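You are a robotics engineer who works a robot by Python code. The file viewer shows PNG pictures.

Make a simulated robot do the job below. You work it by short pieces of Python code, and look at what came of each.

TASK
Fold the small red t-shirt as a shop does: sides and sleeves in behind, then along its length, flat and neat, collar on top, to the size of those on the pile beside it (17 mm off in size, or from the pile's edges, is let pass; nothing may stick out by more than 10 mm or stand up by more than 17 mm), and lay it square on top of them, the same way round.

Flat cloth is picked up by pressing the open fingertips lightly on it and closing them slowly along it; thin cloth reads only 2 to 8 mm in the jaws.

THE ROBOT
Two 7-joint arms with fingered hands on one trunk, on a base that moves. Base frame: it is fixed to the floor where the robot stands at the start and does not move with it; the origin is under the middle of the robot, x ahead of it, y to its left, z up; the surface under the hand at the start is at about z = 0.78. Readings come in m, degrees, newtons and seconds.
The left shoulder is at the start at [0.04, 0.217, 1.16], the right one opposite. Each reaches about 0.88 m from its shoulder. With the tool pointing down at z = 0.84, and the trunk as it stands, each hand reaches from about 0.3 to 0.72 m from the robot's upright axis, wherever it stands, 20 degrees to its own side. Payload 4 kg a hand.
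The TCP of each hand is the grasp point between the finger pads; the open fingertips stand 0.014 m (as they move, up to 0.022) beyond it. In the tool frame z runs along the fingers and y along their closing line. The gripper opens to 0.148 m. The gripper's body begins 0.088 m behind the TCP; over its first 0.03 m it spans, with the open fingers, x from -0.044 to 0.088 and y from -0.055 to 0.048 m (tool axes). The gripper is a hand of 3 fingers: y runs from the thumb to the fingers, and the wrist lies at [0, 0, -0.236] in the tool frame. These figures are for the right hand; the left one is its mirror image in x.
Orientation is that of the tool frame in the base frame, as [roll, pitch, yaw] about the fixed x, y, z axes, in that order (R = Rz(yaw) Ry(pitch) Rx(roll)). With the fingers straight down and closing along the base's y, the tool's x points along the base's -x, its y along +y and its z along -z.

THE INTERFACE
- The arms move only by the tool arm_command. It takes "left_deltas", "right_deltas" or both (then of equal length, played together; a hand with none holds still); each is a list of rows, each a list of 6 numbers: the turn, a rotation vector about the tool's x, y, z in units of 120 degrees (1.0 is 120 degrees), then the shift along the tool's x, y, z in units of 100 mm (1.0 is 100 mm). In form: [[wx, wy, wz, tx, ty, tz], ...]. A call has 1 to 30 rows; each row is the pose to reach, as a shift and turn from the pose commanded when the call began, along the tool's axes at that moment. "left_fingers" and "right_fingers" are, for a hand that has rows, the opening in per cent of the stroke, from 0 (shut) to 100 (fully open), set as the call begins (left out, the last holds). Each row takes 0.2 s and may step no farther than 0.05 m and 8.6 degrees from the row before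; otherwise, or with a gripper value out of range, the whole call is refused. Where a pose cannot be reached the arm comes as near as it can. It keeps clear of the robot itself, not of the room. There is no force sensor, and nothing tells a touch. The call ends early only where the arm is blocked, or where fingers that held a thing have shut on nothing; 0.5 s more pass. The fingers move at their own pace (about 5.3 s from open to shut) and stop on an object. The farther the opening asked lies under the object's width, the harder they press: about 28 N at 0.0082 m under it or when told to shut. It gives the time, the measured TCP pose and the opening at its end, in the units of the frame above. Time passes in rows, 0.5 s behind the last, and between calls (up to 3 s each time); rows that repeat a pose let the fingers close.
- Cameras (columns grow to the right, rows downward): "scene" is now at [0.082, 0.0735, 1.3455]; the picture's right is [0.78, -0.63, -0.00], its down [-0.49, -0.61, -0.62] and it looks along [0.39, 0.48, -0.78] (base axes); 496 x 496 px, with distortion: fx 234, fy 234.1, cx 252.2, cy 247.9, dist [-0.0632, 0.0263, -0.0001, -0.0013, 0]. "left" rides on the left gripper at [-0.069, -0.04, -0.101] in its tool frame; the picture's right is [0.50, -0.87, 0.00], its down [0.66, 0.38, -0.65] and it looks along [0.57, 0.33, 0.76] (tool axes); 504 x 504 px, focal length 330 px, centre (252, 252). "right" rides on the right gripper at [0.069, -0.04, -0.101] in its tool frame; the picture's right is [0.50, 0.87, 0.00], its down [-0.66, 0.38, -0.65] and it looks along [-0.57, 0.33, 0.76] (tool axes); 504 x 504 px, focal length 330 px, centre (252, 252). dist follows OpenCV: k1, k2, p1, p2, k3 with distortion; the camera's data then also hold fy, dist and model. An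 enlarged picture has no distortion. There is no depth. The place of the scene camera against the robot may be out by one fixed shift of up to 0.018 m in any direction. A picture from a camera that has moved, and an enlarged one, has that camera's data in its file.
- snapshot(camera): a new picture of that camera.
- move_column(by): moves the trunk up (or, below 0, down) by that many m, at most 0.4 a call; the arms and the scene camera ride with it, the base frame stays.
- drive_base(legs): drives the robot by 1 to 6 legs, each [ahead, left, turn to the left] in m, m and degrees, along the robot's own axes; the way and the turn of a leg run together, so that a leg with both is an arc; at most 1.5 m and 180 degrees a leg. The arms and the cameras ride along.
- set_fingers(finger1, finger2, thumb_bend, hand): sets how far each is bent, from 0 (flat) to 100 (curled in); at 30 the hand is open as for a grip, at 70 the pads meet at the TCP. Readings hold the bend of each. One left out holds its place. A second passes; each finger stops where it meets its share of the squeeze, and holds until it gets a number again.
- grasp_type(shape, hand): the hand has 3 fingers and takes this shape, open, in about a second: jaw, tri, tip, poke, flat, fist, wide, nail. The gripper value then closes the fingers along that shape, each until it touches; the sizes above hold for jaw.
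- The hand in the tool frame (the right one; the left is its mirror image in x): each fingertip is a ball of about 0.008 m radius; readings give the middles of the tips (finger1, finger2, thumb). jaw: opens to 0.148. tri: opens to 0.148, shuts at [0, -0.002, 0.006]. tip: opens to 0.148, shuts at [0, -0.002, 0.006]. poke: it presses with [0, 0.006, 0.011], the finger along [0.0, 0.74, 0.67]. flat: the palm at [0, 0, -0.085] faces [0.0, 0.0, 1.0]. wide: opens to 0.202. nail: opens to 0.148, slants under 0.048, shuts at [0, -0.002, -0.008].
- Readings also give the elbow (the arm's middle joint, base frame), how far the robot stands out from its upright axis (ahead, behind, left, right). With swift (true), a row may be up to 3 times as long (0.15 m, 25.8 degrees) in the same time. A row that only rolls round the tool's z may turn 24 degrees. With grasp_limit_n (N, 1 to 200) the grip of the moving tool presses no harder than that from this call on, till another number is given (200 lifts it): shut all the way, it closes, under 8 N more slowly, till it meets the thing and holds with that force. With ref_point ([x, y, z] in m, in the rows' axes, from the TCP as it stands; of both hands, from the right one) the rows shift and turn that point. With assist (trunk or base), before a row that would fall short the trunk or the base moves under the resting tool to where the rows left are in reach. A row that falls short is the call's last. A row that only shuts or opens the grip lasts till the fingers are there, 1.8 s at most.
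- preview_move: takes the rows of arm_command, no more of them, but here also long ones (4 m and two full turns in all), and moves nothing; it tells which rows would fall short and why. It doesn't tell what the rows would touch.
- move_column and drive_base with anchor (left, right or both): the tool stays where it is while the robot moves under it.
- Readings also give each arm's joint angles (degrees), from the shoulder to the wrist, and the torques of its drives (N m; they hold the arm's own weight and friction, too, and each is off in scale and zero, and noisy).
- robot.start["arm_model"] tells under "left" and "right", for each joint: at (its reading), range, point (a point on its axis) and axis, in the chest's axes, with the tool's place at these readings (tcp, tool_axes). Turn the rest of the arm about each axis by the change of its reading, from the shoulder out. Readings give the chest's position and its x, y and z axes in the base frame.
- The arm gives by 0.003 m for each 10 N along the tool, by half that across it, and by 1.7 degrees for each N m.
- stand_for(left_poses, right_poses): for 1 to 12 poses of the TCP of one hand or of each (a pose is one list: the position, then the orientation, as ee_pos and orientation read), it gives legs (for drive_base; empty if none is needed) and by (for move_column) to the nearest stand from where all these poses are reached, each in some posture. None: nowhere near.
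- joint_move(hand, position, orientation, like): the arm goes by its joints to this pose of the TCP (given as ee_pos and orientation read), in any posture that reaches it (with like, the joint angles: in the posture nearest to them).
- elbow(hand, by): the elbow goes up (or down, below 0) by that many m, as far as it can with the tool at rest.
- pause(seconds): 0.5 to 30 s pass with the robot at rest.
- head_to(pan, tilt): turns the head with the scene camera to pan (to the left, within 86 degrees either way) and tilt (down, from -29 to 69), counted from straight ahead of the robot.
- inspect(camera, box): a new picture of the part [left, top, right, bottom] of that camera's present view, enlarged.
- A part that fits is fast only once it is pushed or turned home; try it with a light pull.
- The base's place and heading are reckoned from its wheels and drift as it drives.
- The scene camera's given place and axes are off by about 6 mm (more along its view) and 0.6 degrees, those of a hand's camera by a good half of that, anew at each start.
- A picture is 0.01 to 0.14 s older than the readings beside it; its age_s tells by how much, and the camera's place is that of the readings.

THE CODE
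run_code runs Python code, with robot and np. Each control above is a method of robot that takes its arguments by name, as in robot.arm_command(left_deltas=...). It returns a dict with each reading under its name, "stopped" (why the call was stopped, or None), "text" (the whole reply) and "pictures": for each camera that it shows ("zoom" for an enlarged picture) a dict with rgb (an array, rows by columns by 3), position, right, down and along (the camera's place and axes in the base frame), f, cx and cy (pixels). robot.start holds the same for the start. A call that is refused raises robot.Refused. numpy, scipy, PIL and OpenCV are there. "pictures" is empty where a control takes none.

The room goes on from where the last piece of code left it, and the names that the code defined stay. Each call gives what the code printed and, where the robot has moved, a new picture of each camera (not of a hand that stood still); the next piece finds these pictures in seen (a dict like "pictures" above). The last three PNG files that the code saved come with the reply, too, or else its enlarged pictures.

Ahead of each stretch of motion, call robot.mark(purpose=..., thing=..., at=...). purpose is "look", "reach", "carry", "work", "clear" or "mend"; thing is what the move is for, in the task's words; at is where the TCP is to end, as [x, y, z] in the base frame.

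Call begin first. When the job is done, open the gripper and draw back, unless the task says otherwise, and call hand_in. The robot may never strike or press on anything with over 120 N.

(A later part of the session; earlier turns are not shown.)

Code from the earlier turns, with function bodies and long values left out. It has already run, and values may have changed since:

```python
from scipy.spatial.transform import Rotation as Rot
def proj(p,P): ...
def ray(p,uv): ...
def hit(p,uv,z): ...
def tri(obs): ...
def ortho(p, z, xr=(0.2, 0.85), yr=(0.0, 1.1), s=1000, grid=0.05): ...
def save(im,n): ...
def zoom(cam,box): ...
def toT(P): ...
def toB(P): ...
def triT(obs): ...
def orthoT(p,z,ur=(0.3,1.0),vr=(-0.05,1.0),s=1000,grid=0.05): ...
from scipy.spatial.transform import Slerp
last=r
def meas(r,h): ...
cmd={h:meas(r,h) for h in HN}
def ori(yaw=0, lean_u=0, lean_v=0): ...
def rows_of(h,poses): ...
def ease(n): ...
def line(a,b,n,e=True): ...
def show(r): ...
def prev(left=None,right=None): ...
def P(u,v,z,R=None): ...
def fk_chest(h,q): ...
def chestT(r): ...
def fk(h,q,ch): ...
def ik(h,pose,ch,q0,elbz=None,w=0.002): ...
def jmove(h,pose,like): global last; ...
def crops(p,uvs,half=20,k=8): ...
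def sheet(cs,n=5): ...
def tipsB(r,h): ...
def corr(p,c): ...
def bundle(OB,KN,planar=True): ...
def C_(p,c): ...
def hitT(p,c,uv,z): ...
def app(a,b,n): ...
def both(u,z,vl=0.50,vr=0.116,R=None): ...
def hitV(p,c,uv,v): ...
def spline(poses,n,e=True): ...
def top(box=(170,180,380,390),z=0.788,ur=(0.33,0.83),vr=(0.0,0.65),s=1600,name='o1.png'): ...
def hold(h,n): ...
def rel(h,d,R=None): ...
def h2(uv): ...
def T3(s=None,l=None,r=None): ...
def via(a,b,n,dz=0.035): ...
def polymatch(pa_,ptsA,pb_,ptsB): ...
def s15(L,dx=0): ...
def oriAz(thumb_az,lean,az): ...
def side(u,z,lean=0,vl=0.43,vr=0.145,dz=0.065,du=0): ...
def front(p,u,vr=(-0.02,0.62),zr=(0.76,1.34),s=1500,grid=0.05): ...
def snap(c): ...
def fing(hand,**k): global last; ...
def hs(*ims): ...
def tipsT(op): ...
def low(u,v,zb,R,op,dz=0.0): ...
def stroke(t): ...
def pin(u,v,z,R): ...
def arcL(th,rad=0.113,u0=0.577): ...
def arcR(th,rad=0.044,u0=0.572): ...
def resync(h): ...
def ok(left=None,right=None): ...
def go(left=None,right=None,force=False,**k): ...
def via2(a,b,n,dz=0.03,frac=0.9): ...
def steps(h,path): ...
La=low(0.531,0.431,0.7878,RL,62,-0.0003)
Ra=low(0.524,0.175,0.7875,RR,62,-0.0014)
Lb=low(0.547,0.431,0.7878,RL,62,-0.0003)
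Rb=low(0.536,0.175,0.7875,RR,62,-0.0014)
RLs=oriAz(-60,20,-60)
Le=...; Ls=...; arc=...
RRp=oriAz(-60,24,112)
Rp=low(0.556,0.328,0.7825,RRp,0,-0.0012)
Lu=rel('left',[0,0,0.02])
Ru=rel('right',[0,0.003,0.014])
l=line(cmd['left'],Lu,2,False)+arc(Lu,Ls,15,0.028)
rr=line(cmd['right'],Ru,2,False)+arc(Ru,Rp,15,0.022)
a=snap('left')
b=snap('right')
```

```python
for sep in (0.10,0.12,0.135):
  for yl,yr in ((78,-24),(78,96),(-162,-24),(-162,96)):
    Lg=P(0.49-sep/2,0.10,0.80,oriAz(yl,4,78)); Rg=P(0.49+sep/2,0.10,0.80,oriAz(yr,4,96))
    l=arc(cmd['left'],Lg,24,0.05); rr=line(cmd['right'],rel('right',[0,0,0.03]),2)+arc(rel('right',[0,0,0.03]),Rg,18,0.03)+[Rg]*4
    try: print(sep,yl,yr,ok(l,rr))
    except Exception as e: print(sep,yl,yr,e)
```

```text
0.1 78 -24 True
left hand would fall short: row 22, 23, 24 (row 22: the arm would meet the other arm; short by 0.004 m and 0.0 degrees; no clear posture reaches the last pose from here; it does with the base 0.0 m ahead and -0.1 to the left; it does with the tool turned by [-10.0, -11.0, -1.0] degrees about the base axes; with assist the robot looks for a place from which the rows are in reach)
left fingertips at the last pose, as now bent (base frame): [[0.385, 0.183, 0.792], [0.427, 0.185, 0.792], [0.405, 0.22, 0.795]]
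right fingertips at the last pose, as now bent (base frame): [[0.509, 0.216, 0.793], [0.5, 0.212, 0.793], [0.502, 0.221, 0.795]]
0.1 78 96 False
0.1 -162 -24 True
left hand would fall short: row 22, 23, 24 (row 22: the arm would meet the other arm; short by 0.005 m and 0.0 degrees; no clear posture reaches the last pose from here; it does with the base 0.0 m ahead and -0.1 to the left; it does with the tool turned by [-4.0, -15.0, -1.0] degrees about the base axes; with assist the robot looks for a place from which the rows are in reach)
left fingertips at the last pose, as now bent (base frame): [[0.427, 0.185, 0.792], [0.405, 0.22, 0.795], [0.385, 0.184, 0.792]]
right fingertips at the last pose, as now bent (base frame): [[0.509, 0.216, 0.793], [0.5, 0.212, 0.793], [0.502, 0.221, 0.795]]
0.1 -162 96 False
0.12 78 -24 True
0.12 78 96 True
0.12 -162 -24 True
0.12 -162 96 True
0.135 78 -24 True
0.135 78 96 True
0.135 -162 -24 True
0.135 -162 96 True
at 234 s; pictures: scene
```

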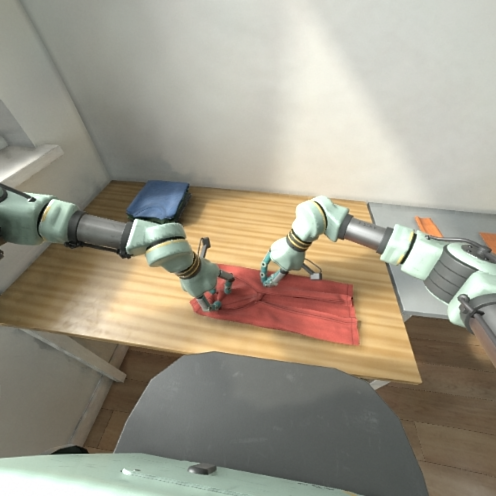

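```python
def gpose(xy,az,yaw,op,zin,zout,dz,cap=14):
    rho=0.008+0.074*op/100; tilt=min(cap,np.degrees(np.arcsin(min(1,(zin-zout)/(1.5*rho)))))
    R=oriAz(yaw,tilt,az); W=tipsT(op)@R.T; d=np.array([np.cos(np.radians(az)),np.sin(np.radians(az)),0])
    i=np.argmax(W@d); o=[k for k in range(3) if k!=i]
    return (np.array([xy[0]-W[i,0],xy[1]-W[i,1],zout+0.008-W[o,2].mean()+dz]),R)
Lg=gpose((0.433,0.135),76,76,45,0.7835,0.780,-0.0003); Rg=gpose((0.551,0.131),98,98,45,0.7835,0.780,-0.0014)
Lh=(Lg[0]+[0,0,0.03],Lg[1]); Rh=(Rg[0]+[0,0,0.03],Rg[1])
print(Lg[0],Rg[0])
def fly(a,b,n,h=0.04,up=0.018,nup=2,frac=0.92,lag=0):
    u=(a[0]+np.array([0,0,up]),a[1]); m=((u[0]+b[0])/2+np.array([0,0,h]),a[1])
    k=n-nup-lag; ps=spline([u,m,b],k); sl=Slerp([0,1],Rot.from_matrix([a[1],b[1]]))
    mm=max(2,int(round((n-nup)*frac))); t=np.r_[0.3*ease(mm)+0.7*np.arange(1,mm+1)/mm,np.ones(n-nup-mm)]
    pos=[u[0]]*lag+[p for p,_ in ps]
    return line(a,u,nup,False)+[(p,sl(min(1,x)).as_matrix()) for p,x in zip(pos,t)]
l=fly(cmd['left'],Lh,26,0.04); rr=fly(cmd['right'],Rh,26,0.03)
print(steps('left',l),steps('right',rr),min(np.linalg.norm(a[0]-b[0]) for a,b in zip(l,rr)))
robot.mark(purpose='reach',thing='hem of the red t-shirt',at=list(toB(Lg[0])))
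r=go(left=l,right=rr,lf=45,rf=45)
c=top()
a=snap('left'); b=snap('right')
save(hs(orthoT(a,0.786,ur=(0.36,0.62),vr=(0.02,0.24),s=3000,grid=0.02),orthoT(b,0.786,ur=(0.36,0.62),vr=(0.02,0.24),s=3000,grid=0.02)),'o3.png')
```

```text
[0.42294258 0.09466188 0.79485708] [0.55678585 0.08983157 0.79375708]
(np.float64(0.019310235533583017), np.float64(6.665745360016132)) (np.float64(0.012615260139709745), np.float64(7.741939958939053)) 0.12176641280113942
t 240.9 stopped None
left pos [0.4219 0.0938 0.8239] err mm [-1.  -0.9 -1. ] rot err [ 0.3  0.1 -0.2] open 0.0667 bend [52.0, 52.0, 52.0]
   q [75.9, -22.8, -92.0, 71.5, -141.2, 113.2, 133.3] tau [16.31, -2.07, 5.73, 1.68, -0.22, 0.11, 0.15] elbow [0.408 0.362 1.073]
   tips [[-0.0355, 0.0207, 0.0059], [0.0363, 0.021, 0.0058], [0.0003, -0.0405, 0.0053]]
right pos [0.5557 0.0894 0.8256] err mm [-1.  -0.5  1.8] rot err [ 0.2 -0.1 -0.1] open 0.0658 bend [52.0, 52.0, 52.0]
   q [92.7, 41.8, -110.9, 98.9, -112.0, 80.7, -64.7] tau [23.1, 3.17, 9.14, -1.97, -0.24, 0.07, 0.11] elbow [ 0.384 -0.126  1.156]
   tips [[0.0354, 0.0211, 0.0052], [-0.0364, 0.0218, 0.0061], [0.0006, -0.0412, 0.0061]]
out [0.59, 0.28, 0.29, 0.52] chest [0.058 0.311 1.152] trunk [-0.324, 0.182]
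["left joints allow a turn about the tool's z of: [310.0, -50.0]", "right joints allow a turn about the tool's z of: [270.0, -110.0]"]
at 241 s; pictures: scene, right, left, o1.png, o3.png
```

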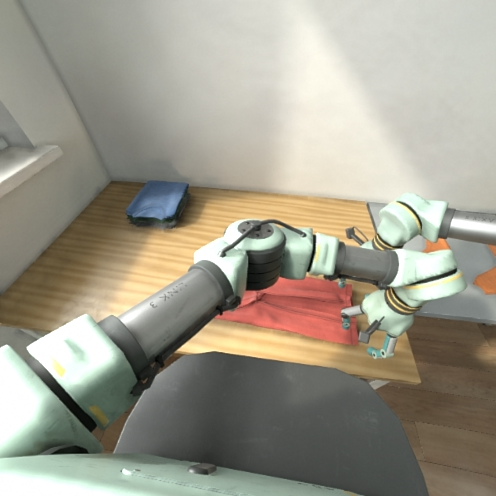

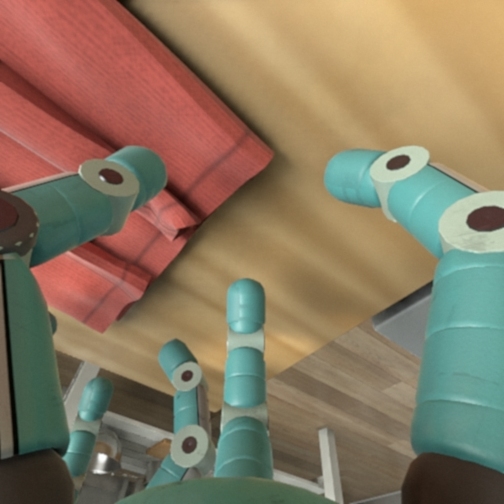

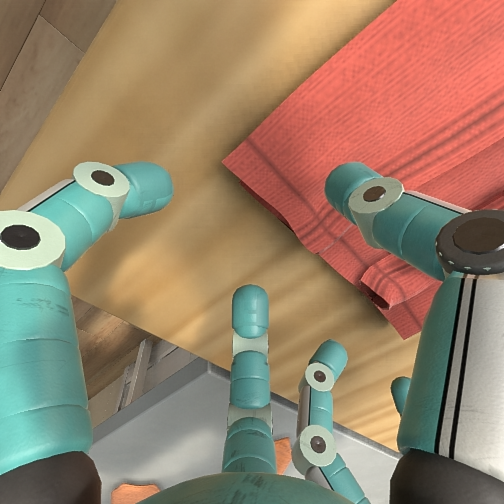

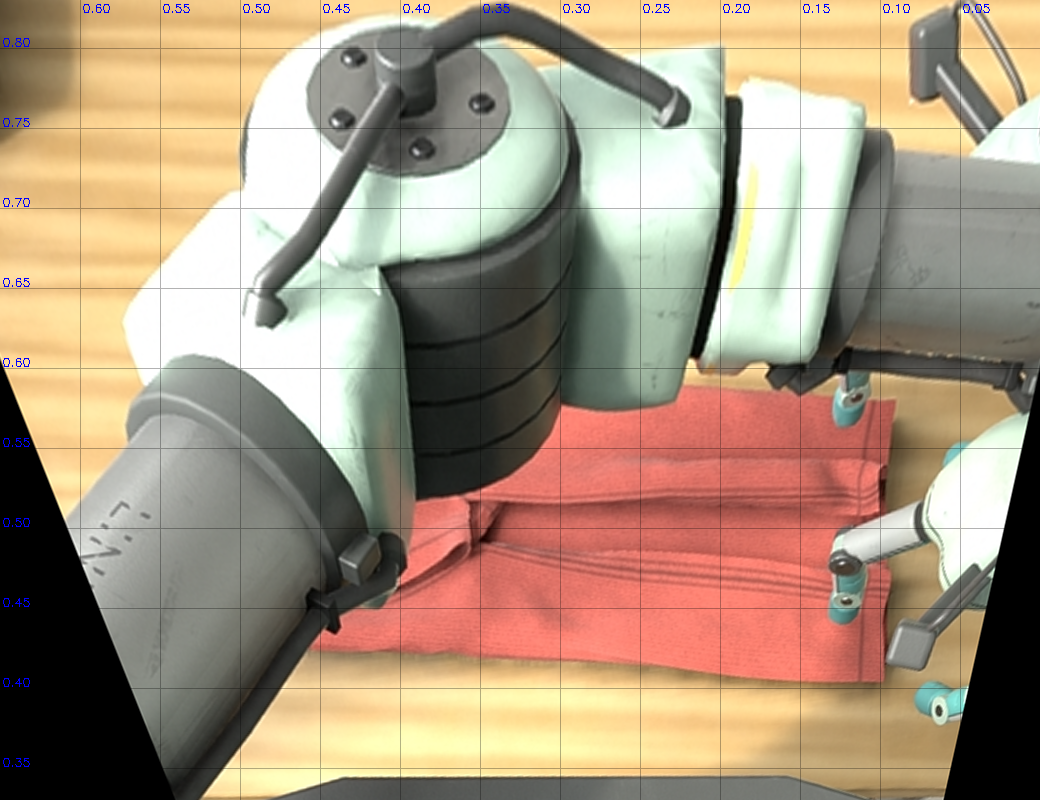

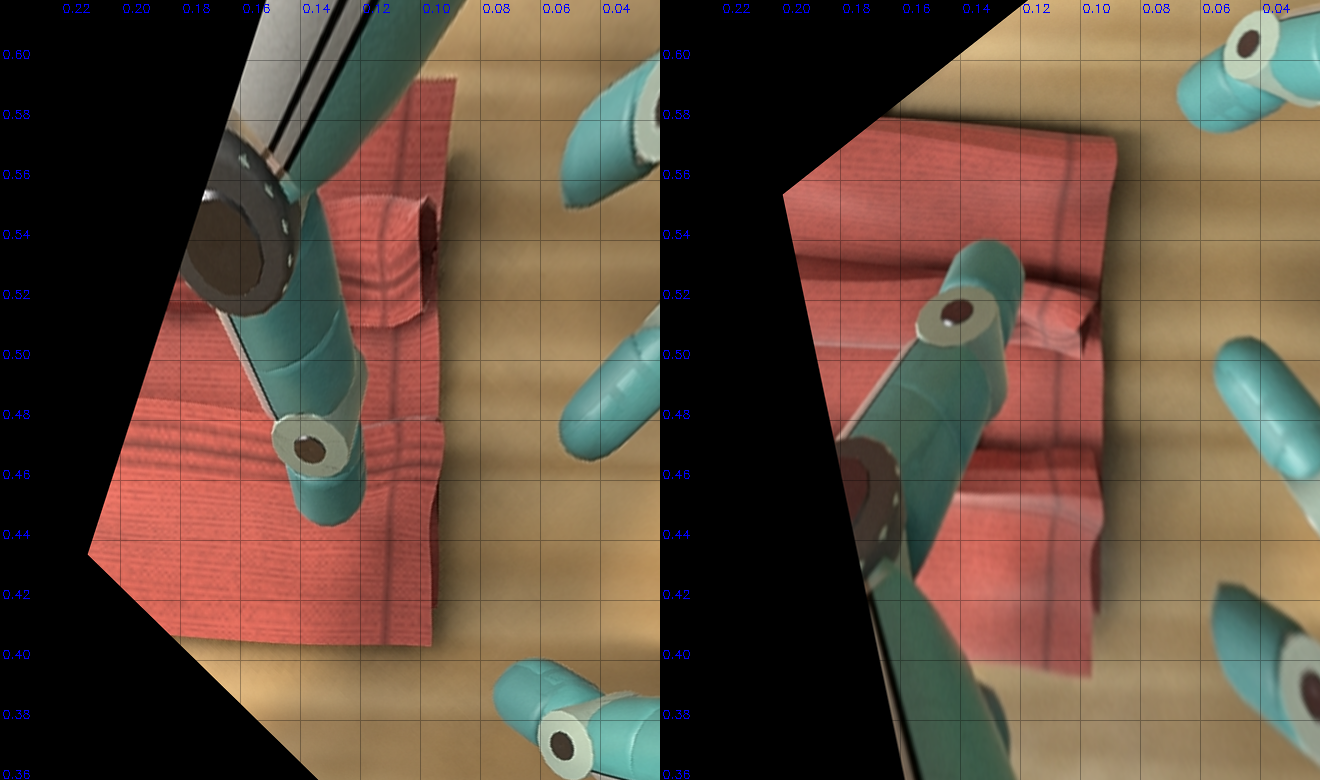

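```python
LX=(0.4345,0.1335); RX=(0.5515,0.1295)
def gpath(xy,az,yaw,dz,op0=45,op1=4,n=11,zin=0.7835,zout=0.780,cap=12):
    return [gpose(xy,az,yaw,op0+(op1-op0)*k/n,zin,zout,dz,cap) for k in range(n+1)]
gl=gpath(LX,78,78,0.0002); gr=gpath(RX,96,96,-0.0016)
print(gl[0][0],gl[-1][0],gr[0][0],gr[-1][0])
print(ok(line(cmd['left'],gl[0],4)+gl[1:],line(cmd['right'],gr[0],4)+gr[1:]))
r=go(left=line(cmd['left'],gl[0],4),right=line(cmd['right'],gr[0],4))
```

```text
[0.42585648 0.09283545 0.79535708] [0.43201172 0.12179356 0.79520824] [0.55584556 0.08815472 0.79355708] [0.55275099 0.11759759 0.79340824]
True
t 242.2 stopped None
left pos [0.4244 0.0926 0.7959] err mm [-1.4 -0.2  0.5] rot err [ 0.   0.3 -0.1] open 0.067 bend [52.0, 52.0, 52.0]
   q [72.5, -23.1, -93.3, 68.5, -142.6, 110.5, 134.6] tau [14.2, -2.84, 5.53, 1.36, -0.23, -0.05, 0.12] elbow [0.401 0.36  1.054]
   tips [[-0.0355, 0.0207, 0.0059], [0.0358, 0.0201, 0.0056], [0.0003, -0.0405, 0.0053]]
right pos [0.5548 0.0882 0.7966] err mm [-1.1  0.   3. ] rot err [-0.1 -0.  -0.1] open 0.0658 bend [52.0, 52.0, 52.0]
   q [89.2, 41.2, -111.2, 97.4, -113.8, 78.2, -61.8] tau [20.19, 4.04, 8.06, -2.11, 0.01, 0.09, 0.16] elbow [ 0.386 -0.122  1.138]
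   tips [[0.0354, 0.0211, 0.0052], [-0.0364, 0.0218, 0.0061], [0.0006, -0.0412, 0.0061]]
out [0.59, 0.28, 0.29, 0.52] chest [0.058 0.312 1.152] trunk [-0.324, 0.182]
["left joints allow a turn about the tool's z of: [310.0, -40.0]", "right joints allow a turn about the tool's z of: [260.0, -110.0]"]
at 242 s; pictures: scene, right, left
```

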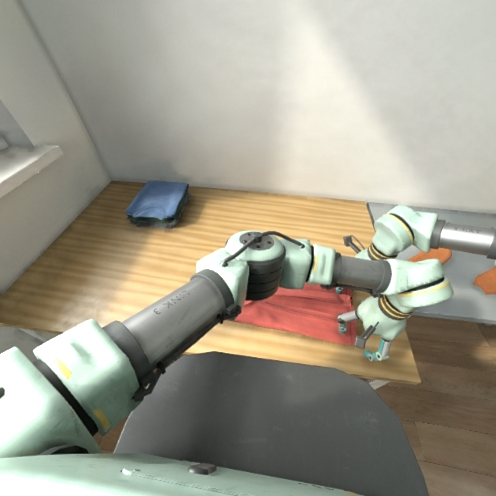

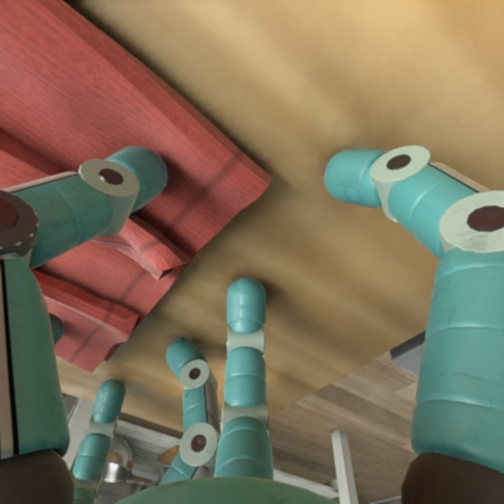

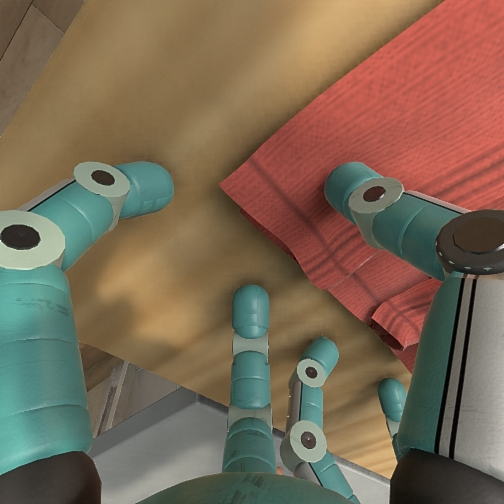

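```python
r=go(left=gl[1:]+[gl[-1]]*3,right=gr[1:]+[gr[-1]]*3,lf=0,rf=0,grasp_limit_n=9)
save(hs(zoom('left',[130,100,380,350])['rgb'],zoom('right',[130,100,380,350])['rgb']),'o2.png')
save(zoom('scene',[300,260,400,360])['rgb'],'o3.png')
```

```text
t 245.6 stopped None
left pos [0.4309 0.1224 0.7964] err mm [-1.1  0.6  1.2] rot err [-1.   0.4  0.1] open 0.0036 bend [68.0, 67.0, 70.0]
   q [70.0, -23.2, -90.8, 68.0, -155.6, 125.0, 125.5] tau [13.09, -3.26, 3.45, 1.68, 0.11, 0.3, 0.15] elbow [0.397 0.359 1.042]
   tips [[-0.0091, 0.0078, 0.006], [0.0109, 0.0063, 0.0056], [0.0, -0.01, 0.0068]]
right pos [0.552 0.117 0.798] err mm [-0.8 -0.6  4.6] rot err [-0.1 -0.1 -0.1] open 0.0 bend [67.0, 67.0, 70.0]
   q [85.7, 42.6, -106.2, 96.8, -107.9, 73.6, -64.2] tau [18.54, 4.46, 7.46, -1.91, -0.33, -0.15, 0.06] elbow [ 0.38  -0.129  1.123]
   tips [[0.0104, 0.0068, 0.0073], [-0.0103, 0.0083, 0.007], [0.0001, -0.0071, 0.0067]]
out [0.59, 0.28, 0.29, 0.52] chest [0.057 0.311 1.152] trunk [-0.324, 0.182]
["left joints allow a turn about the tool's z of: [300.0, -20.0]", "right joints allow a turn about the tool's z of: [270.0, -110.0]"]
at 246 s; pictures: scene, right, left, o2.png, o3.png
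```

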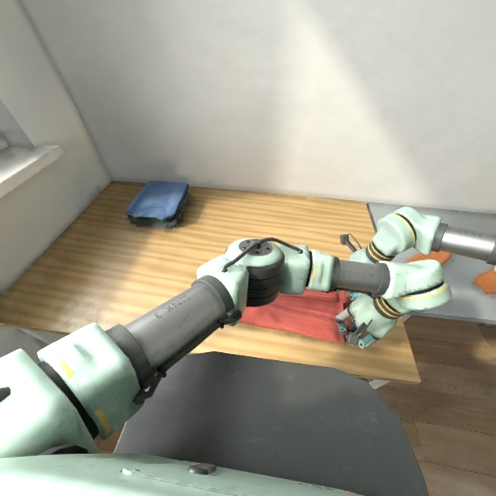

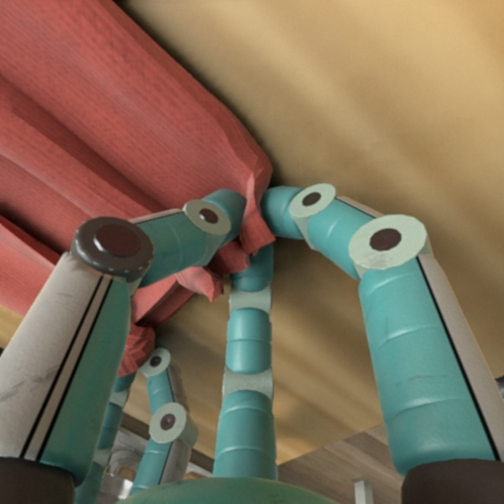

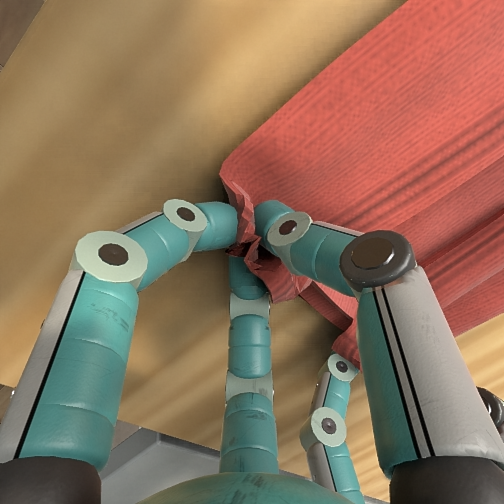

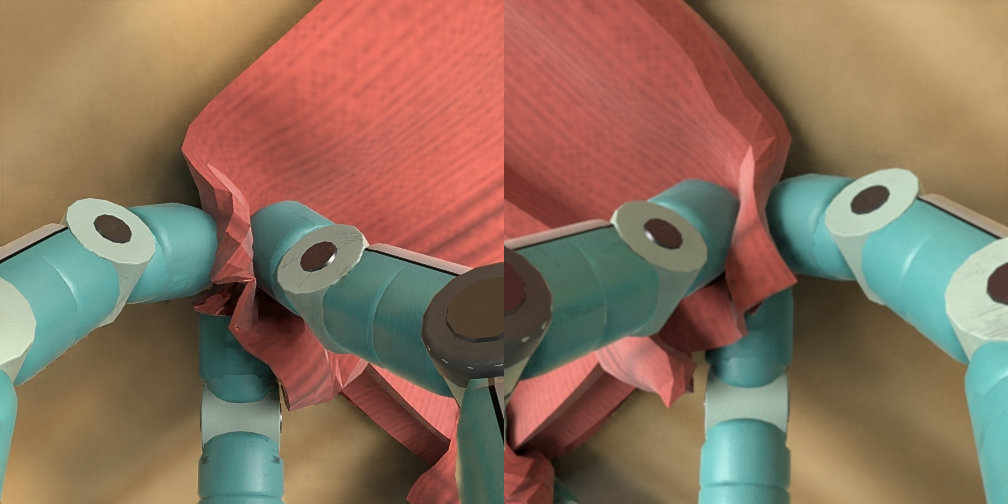

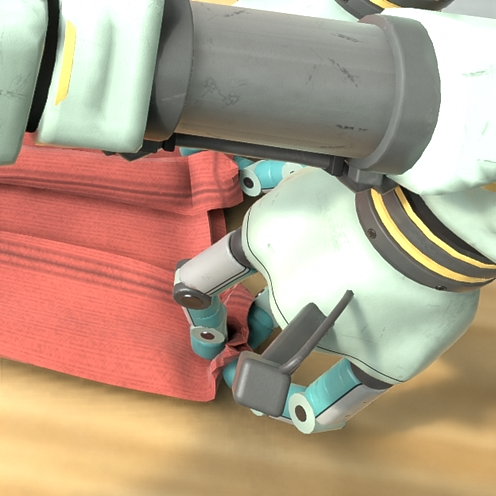

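```python
def pinpt(pose): return pose[0]+0.006*pose[1][:,2]
pl0=pinpt(cmd['left']); pr0=pinpt(cmd['right']); print(pl0,pr0)
def swing(p0,R0,R1,n,th1=62,r0=0.182,r1=0.168,zadd=0.002):
    out=[]; sl=Slerp([0,1],Rot.from_matrix([R0,R1]))
    for t in ease(n):
        th=np.radians(th1*t); rr_=r0+(r1-r0)*t; dv=r0-rr_*np.cos(th)
        out.append(pin(p0[0]+0.052*dv,p0[1]+dv,p0[2]+rr_*np.sin(th)+zadd*min(1,5*t),sl(min(1,t)).as_matrix()))
    return out
l=swing(pl0,cmd['left'][1],oriAz(78,0,78),13); rr=swing(pr0,cmd['right'][1],oriAz(96,0,96),13)
print(l[-1][0],rr[-1][0],steps('left',l))
robot.mark(purpose='work',thing='hem of the red t-shirt, folded along its length',at=list(toB([0.452,0.485,0.81])))
r=go(left=l,right=rr)
save(zoom('scene',[180,200,400,420])['rgb'],'o3.png')
```

```text
[0.43227108 0.12301377 0.78933936] [0.5526206  0.11883823 0.78753936]
[0.43763378 0.22614255 0.94567455] [0.55798329 0.22196701 0.94387455] (np.float64(0.018315432032236435), np.float64(1.1524806554392362))
t 249.0 stopped None
left pos [0.4369 0.2305 0.9434] err mm [-0.8  4.4 -2.3] rot err [-0.4  0.4  0.1] open 0.0036 bend [69.0, 68.0, 70.0]
   q [85.9, 0.9, -80.0, 102.9, -135.4, 124.6, 136.0] tau [17.77, 0.49, 6.33, 0.84, -0.05, 0.08, 0.13] elbow [0.458 0.506 1.132]
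   tips [[-0.0077, 0.0068, 0.006], [0.0109, 0.0063, 0.0056], [0.0001, -0.0074, 0.0061]]
right pos [0.5573 0.222  0.946 ] err mm [-0.7  0.1  2.1] rot err [-0.2 -0.  -0.1] open 0.0 bend [67.0, 67.0, 70.0]
   q [104.4, 23.9, -105.6, 96.8, -106.7, 94.7, -54.4] tau [25.58, 3.46, 9.8, -3.11, -0.35, 0.03, 0.11] elbow [ 0.43  -0.024  1.231]
   tips [[0.01, 0.0077, 0.0074], [-0.0093, 0.0082, 0.0071], [0.0001, -0.0071, 0.0067]]
out [0.59, 0.28, 0.28, 0.41] chest [0.059 0.313 1.152] trunk [-0.324, 0.182]
["left joints allow a turn about the tool's z of: [320.0, -50.0]", "right joints allow a turn about the tool's z of: [260.0, -110.0]"]
at 249 s; pictures: scene, right, left, o3.png
```

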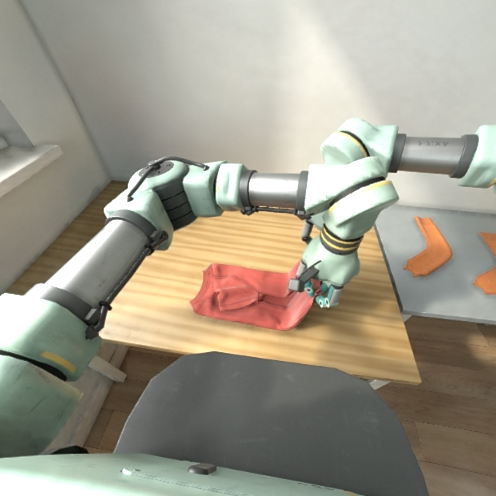

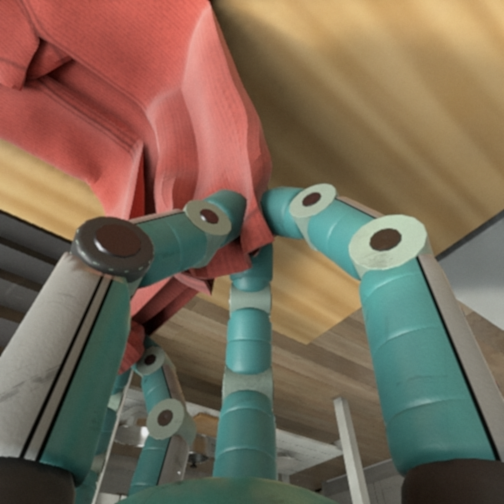

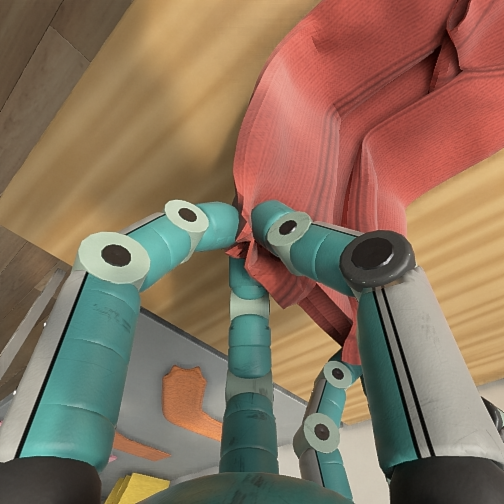

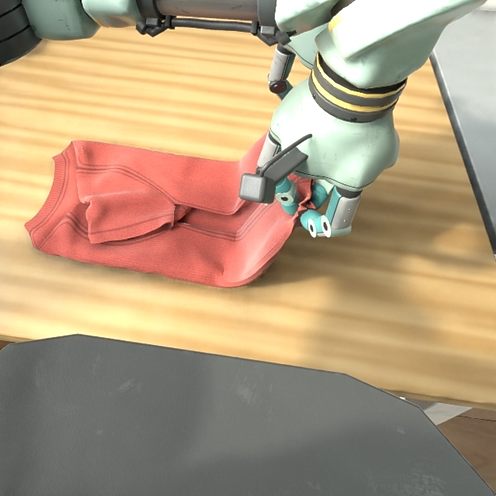

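```python
c=top(box=(175,235,295,355),ur=(0.38,0.64),vr=(0.24,0.58),s=3000,name='o1.png'); c_before=C_(c,'scene')
r=robot.drive_base(legs=[[0.003,0.15,0]]); last=r; resync('left'); resync('right'); show(r); print(r['text'][:300])
c=zoom('scene',[230,240,370,380]); save(orthoT(C_(c,'scene'),0.788,ur=(0.38,0.64),vr=(0.24,0.58),s=3000),'o2.png'); save(c['rgb'],'o3.png')
```

```text
t 250.9 stopped None
left pos [0.4409 0.3819 0.9436] err mm [0.  0.  0.3] rot err [0. 0. 0.] open 0.0036 bend [69.0, 68.0, 70.0]
   q [85.6, 1.1, -79.8, 103.2, -135.5, 124.3, 136.1] tau [17.53, -0.64, 6.5, 0.87, -0.16, 0.07, 0.14] elbow [0.461 0.658 1.131]
   tips [[-0.0077, 0.0068, 0.006], [0.0109, 0.0063, 0.0056], [0.0001, -0.0074, 0.0061]]
right pos [0.561  0.3741 0.9461] err mm [-1.1 -0.7  1.4] rot err [0. 0. 0.] open 0.0 bend [67.0, 67.0, 70.0]
   q [104.4, 23.9, -105.6, 96.8, -106.7, 94.7, -54.4] tau [25.17, 4.46, 9.25, -2.97, -0.5, -0.06, 0.13] elbow [0.435 0.126 1.231]
   tips [[0.01, 0.0077, 0.0074], [-0.0093, 0.0082, 0.0071], [0.0001, -0.0071, 0.0067]]
out [0.59, 0.28, 0.28, 0.41] chest [0.062 0.464 1.152] trunk [-0.324, 0.182]
t: 250.9
left_ee_pos: [0.3437, 0.4713, 0.9436]
left_orientation: [179.0, 0.2, 1.2]
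left_opening: 0.0036
left_shape: jaw
left_bend: [69.0, 68.0, 70.0]
left_fingertips: [[-0.0077, 0.0068, 0.006], [0.0109, 0.0063, 0.0056], [0.0001, -0.0074, 0.0061]]
left_joint angles: [85.6, 1.1, -79.8, 103.2, -135.5,
at 251 s; pictures: scene, right, left, o1.png, o2.png, o3.png
```

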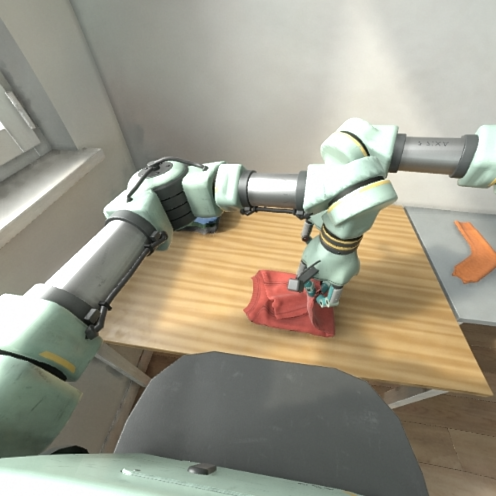

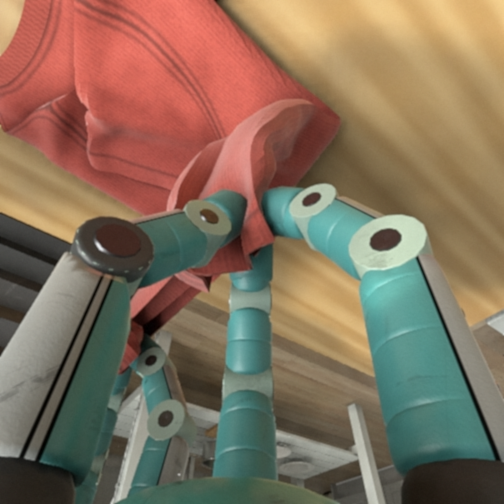

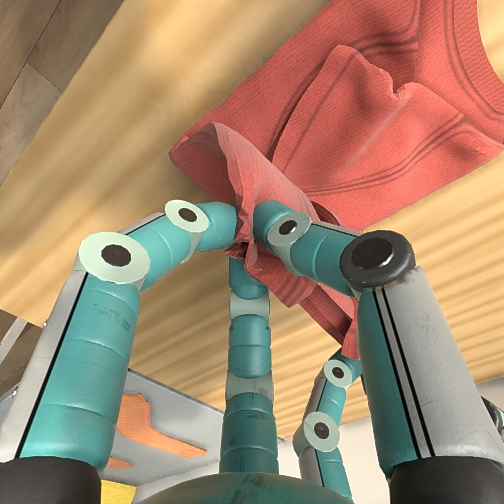

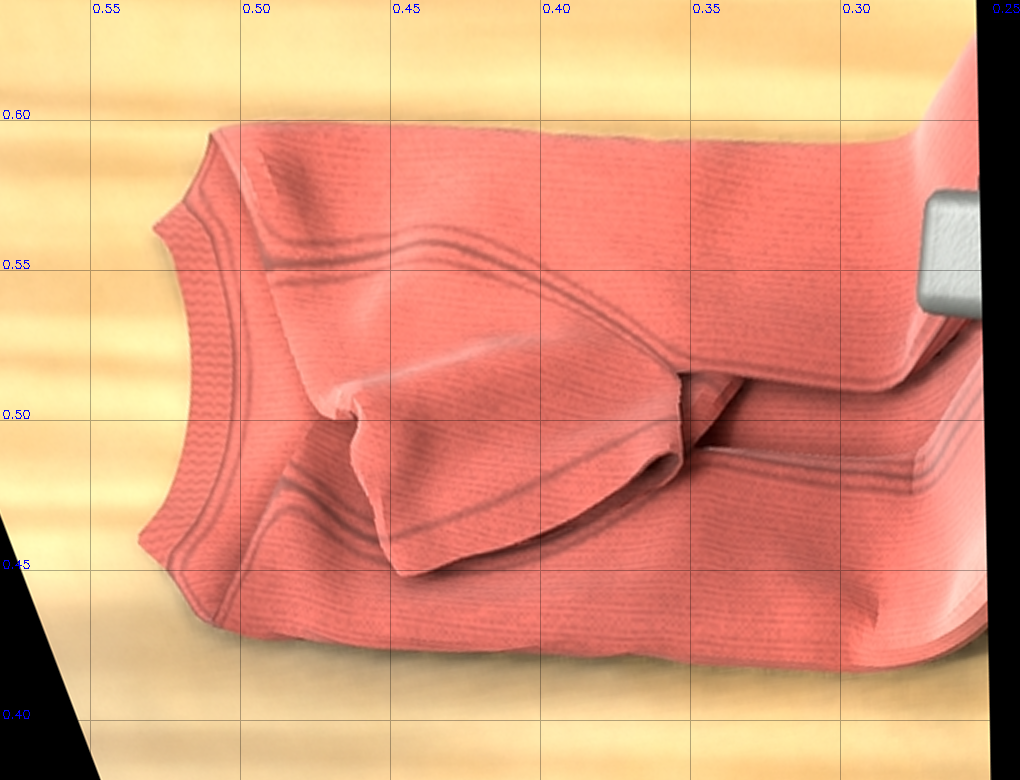

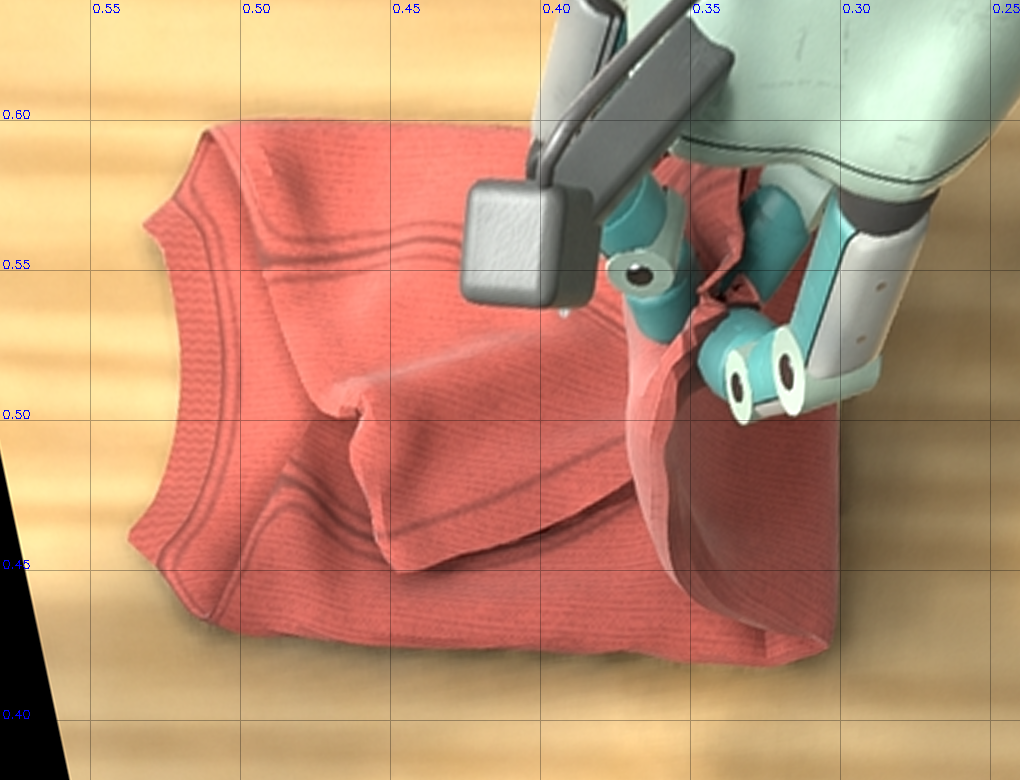

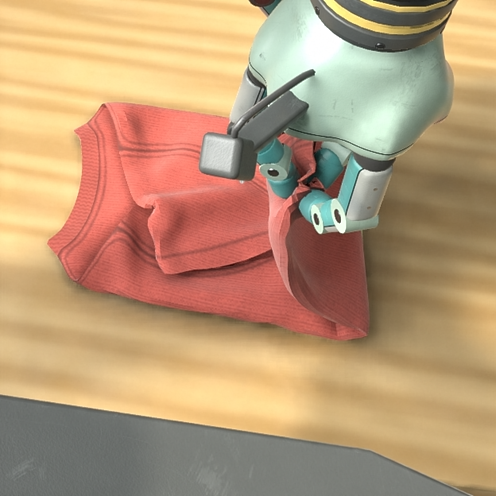

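```python
def down(h,end,R1,n,c=(0.31,0.79)):
    p0=pinpt(cmd[h]); a0=np.arctan2(p0[2]-c[1],p0[1]-c[0]); r0=np.hypot(p0[2]-c[1],p0[1]-c[0])
    a1=np.arctan2(end[2]-c[1],end[1]-c[0]); r1=np.hypot(end[2]-c[1],end[1]-c[0]); sl=Slerp([0,1],Rot.from_matrix([cmd[h][1],R1])); out=[]
    for t in ease(n):
        a=a0+(a1-a0)*t; r_=r0+(r1-r0)*t**1.5; v=c[0]+r_*np.cos(a)
        out.append(pin(p0[0]+(end[0]-p0[0])*min(1,1.2*t),v,c[1]+r_*np.sin(a),sl(min(1,t)).as_matrix()))
    return out
l=down('left',(0.452,0.483,0.822),oriAz(78,20,-93),13); rr=down('right',(0.574,0.479,0.8206),oriAz(96,20,-93),13)
print(steps('left',l),steps('right',rr))
r=go(left=l,right=rr)
c=zoom('scene',[215,235,355,375]); save(orthoT(C_(c,'scene'),0.795,ur=(0.38,0.64),vr=(0.24,0.58),s=3000),'o1.png'); save(c['rgb'],'o2.png')
a=snap('left'); b=snap('right')
save(hs(orthoT(a,0.79,ur=(0.38,0.64),vr=(0.34,0.58),s=2800,grid=0.02),orthoT(b,0.79,ur=(0.38,0.64),vr=(0.34,0.58),s=2800,grid=0.02)),'o3.png')
```

```text
(np.float64(0.015339483528357583), np.float64(1.8293003538629002)) (np.float64(0.01584090318991571), np.float64(1.9018585690271554))
t 255.0 stopped None
left pos [0.4519 0.4833 0.8282] err mm [-0.2 -1.7  0.6] rot err [ 0.1 -0.   0.1] open 0.0036 bend [69.0, 68.0, 70.0]
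   q [60.9, 28.6, -72.9, 118.6, -139.9, 101.1, 130.3] tau [15.75, 1.54, 5.67, 2.24, -0.11, -0.2, 0.13] elbow [0.392 0.83  0.998]
   tips [[-0.0084, 0.008, 0.0062], [0.0109, 0.0063, 0.0056], [0.0001, -0.0074, 0.0061]]
right pos [0.5725 0.4791 0.8268] err mm [-1.6 -2.   0.6] rot err [-0.1 -0.2  0.1] open 0.0 bend [67.0, 67.0, 70.0]
   q [93.6, -8.9, -119.2, 65.0, -110.8, 101.3, -56.3] tau [25.31, 4.74, 7.0, -3.53, -0.57, 0.09, 0.13] elbow [0.454 0.33  1.161]
   tips [[0.01, 0.0077, 0.0074], [-0.0093, 0.0082, 0.0071], [0.0001, -0.006, 0.0073]]
out [0.61, 0.28, 0.44, 0.28] chest [0.062 0.464 1.152] trunk [-0.324, 0.182]
["left joints allow a turn about the tool's z of: [340.0, -60.0]", "right joints allow a turn about the tool's z of: [250.0, -110.0]"]
at 256 s; pictures: scene, right, left, o1.png, o2.png, o3.png
```

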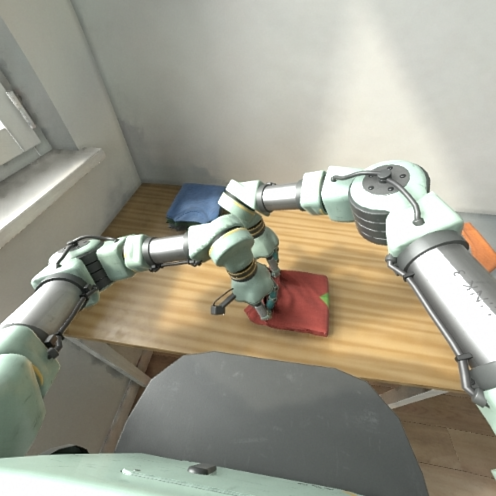

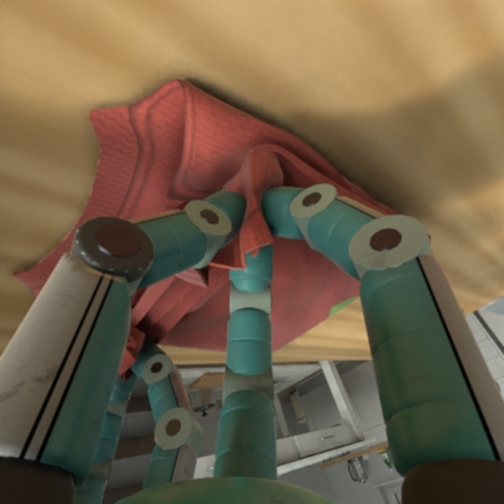

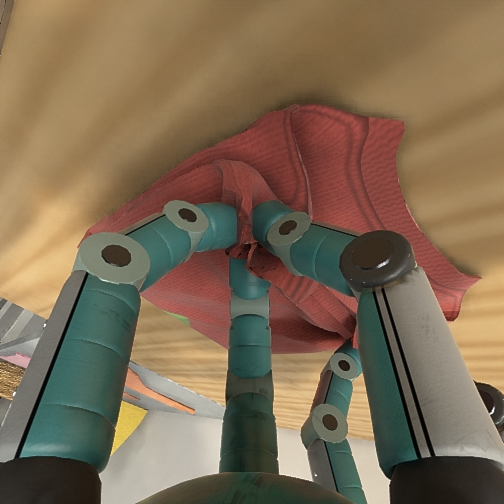

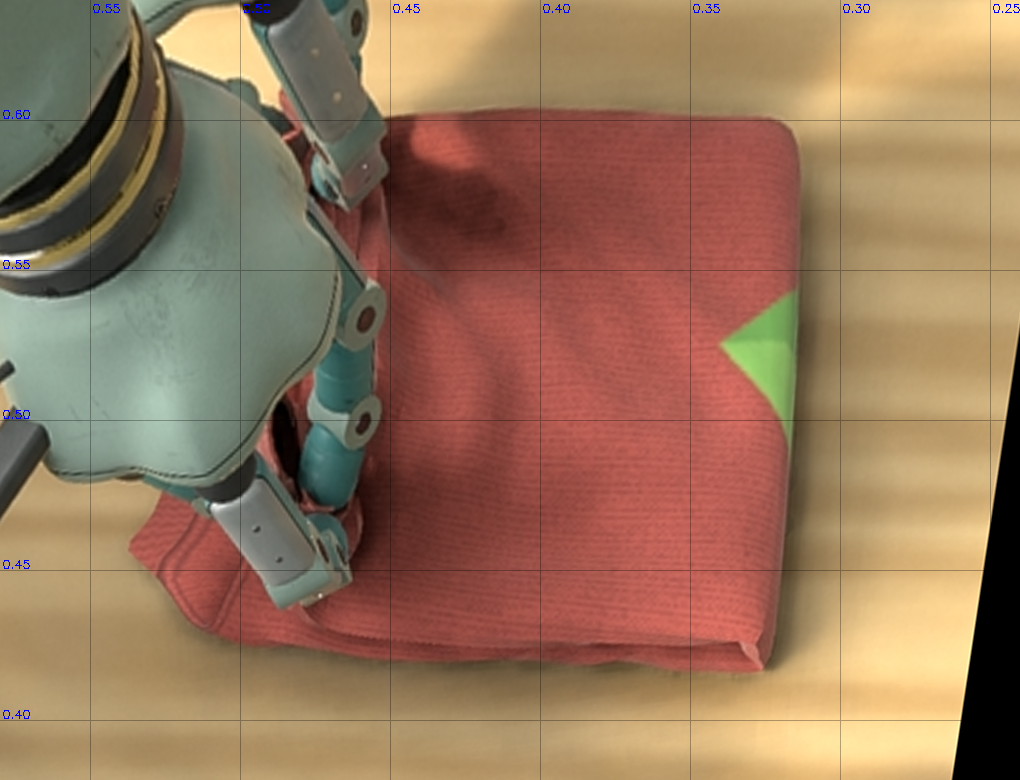

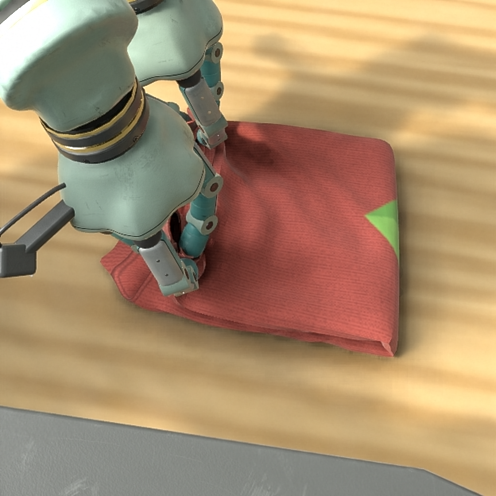

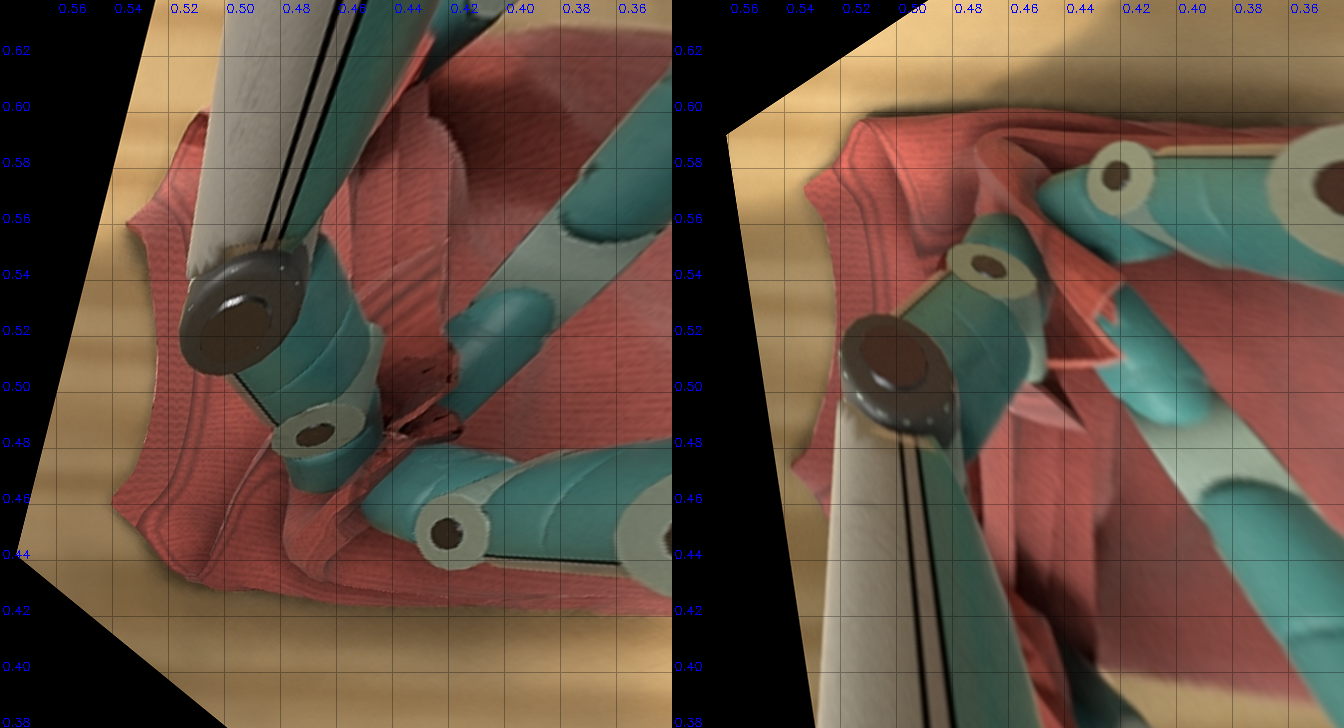

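```python
robot.mark(purpose='mend',thing='hem of the red t-shirt',at=list(toB([0.447,0.39,0.92])))
def ppath(h,pts,R1,n):
    p0=pinpt(cmd[h]); ps=spline([(p0,cmd[h][1])]+[(np.array(p),cmd[h][1]) for p in pts],n); sl=Slerp([0,1],Rot.from_matrix([cmd[h][1],R1]))
    return [pin(*p,sl(min(1,t)).as_matrix()) for (p,_),t in zip(ps,ease(n))]
l=ppath('left',[(0.450,0.455,0.885),(0.447,0.405,0.930),(0.445,0.383,0.920)],oriAz(78,10,-93),11)
rr=ppath('right',[(0.572,0.451,0.8836),(0.569,0.401,0.9286),(0.567,0.379,0.9186)],oriAz(96,10,-93),11)
print(steps('left',l),steps('right',rr))
r=go(left=l,right=rr)
c=zoom('scene',[215,235,355,375]); save(orthoT(C_(c,'scene'),0.79,ur=(0.38,0.64),vr=(0.24,0.58),s=3000),'o1.png'); save(c['rgb'],'o2.png')
```

```text
(np.float64(0.021524791844473694), np.float64(1.1344853493613805)) (np.float64(0.021524791844473732), np.float64(1.1344853493613802))
t 260.2 stopped None
left pos [0.4453 0.3827 0.9254] err mm [ 0.3 -1.3 -0.5] rot err [0.  0.2 0.1] open 0.0034 bend [69.0, 68.0, 70.0]
   q [79.1, 6.6, -76.2, 108.3, -137.1, 117.2, 137.9] tau [16.92, 0.18, 6.3, 1.81, -0.08, 0.01, 0.17] elbow [0.457 0.694 1.091]
   tips [[-0.0084, 0.008, 0.0062], [0.0103, 0.006, 0.0052], [0.0001, -0.0074, 0.0061]]
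right pos [0.5663 0.3786 0.9247] err mm [-0.8 -1.4  0.2] rot err [-0.1  0.2  0. ] open 0.0 bend [67.0, 67.0, 70.0]
   q [105.6, 15.2, -112.6, 91.0, -107.5, 98.1, -54.8] tau [25.33, 4.24, 8.63, -3.71, -0.56, 0.05, 0.09] elbow [0.447 0.179 1.238]
   tips [[0.01, 0.0077, 0.0074], [-0.0093, 0.0082, 0.0071], [0.0004, -0.0073, 0.0063]]
out [0.6, 0.28, 0.3, 0.36] chest [0.062 0.463 1.152] trunk [-0.324, 0.182]
["left joints allow a turn about the tool's z of: [320.0, -50.0]", "right joints allow a turn about the tool's z of: [260.0, -110.0]"]
at 260 s; pictures: scene, right, left, o1.png, o2.png
```

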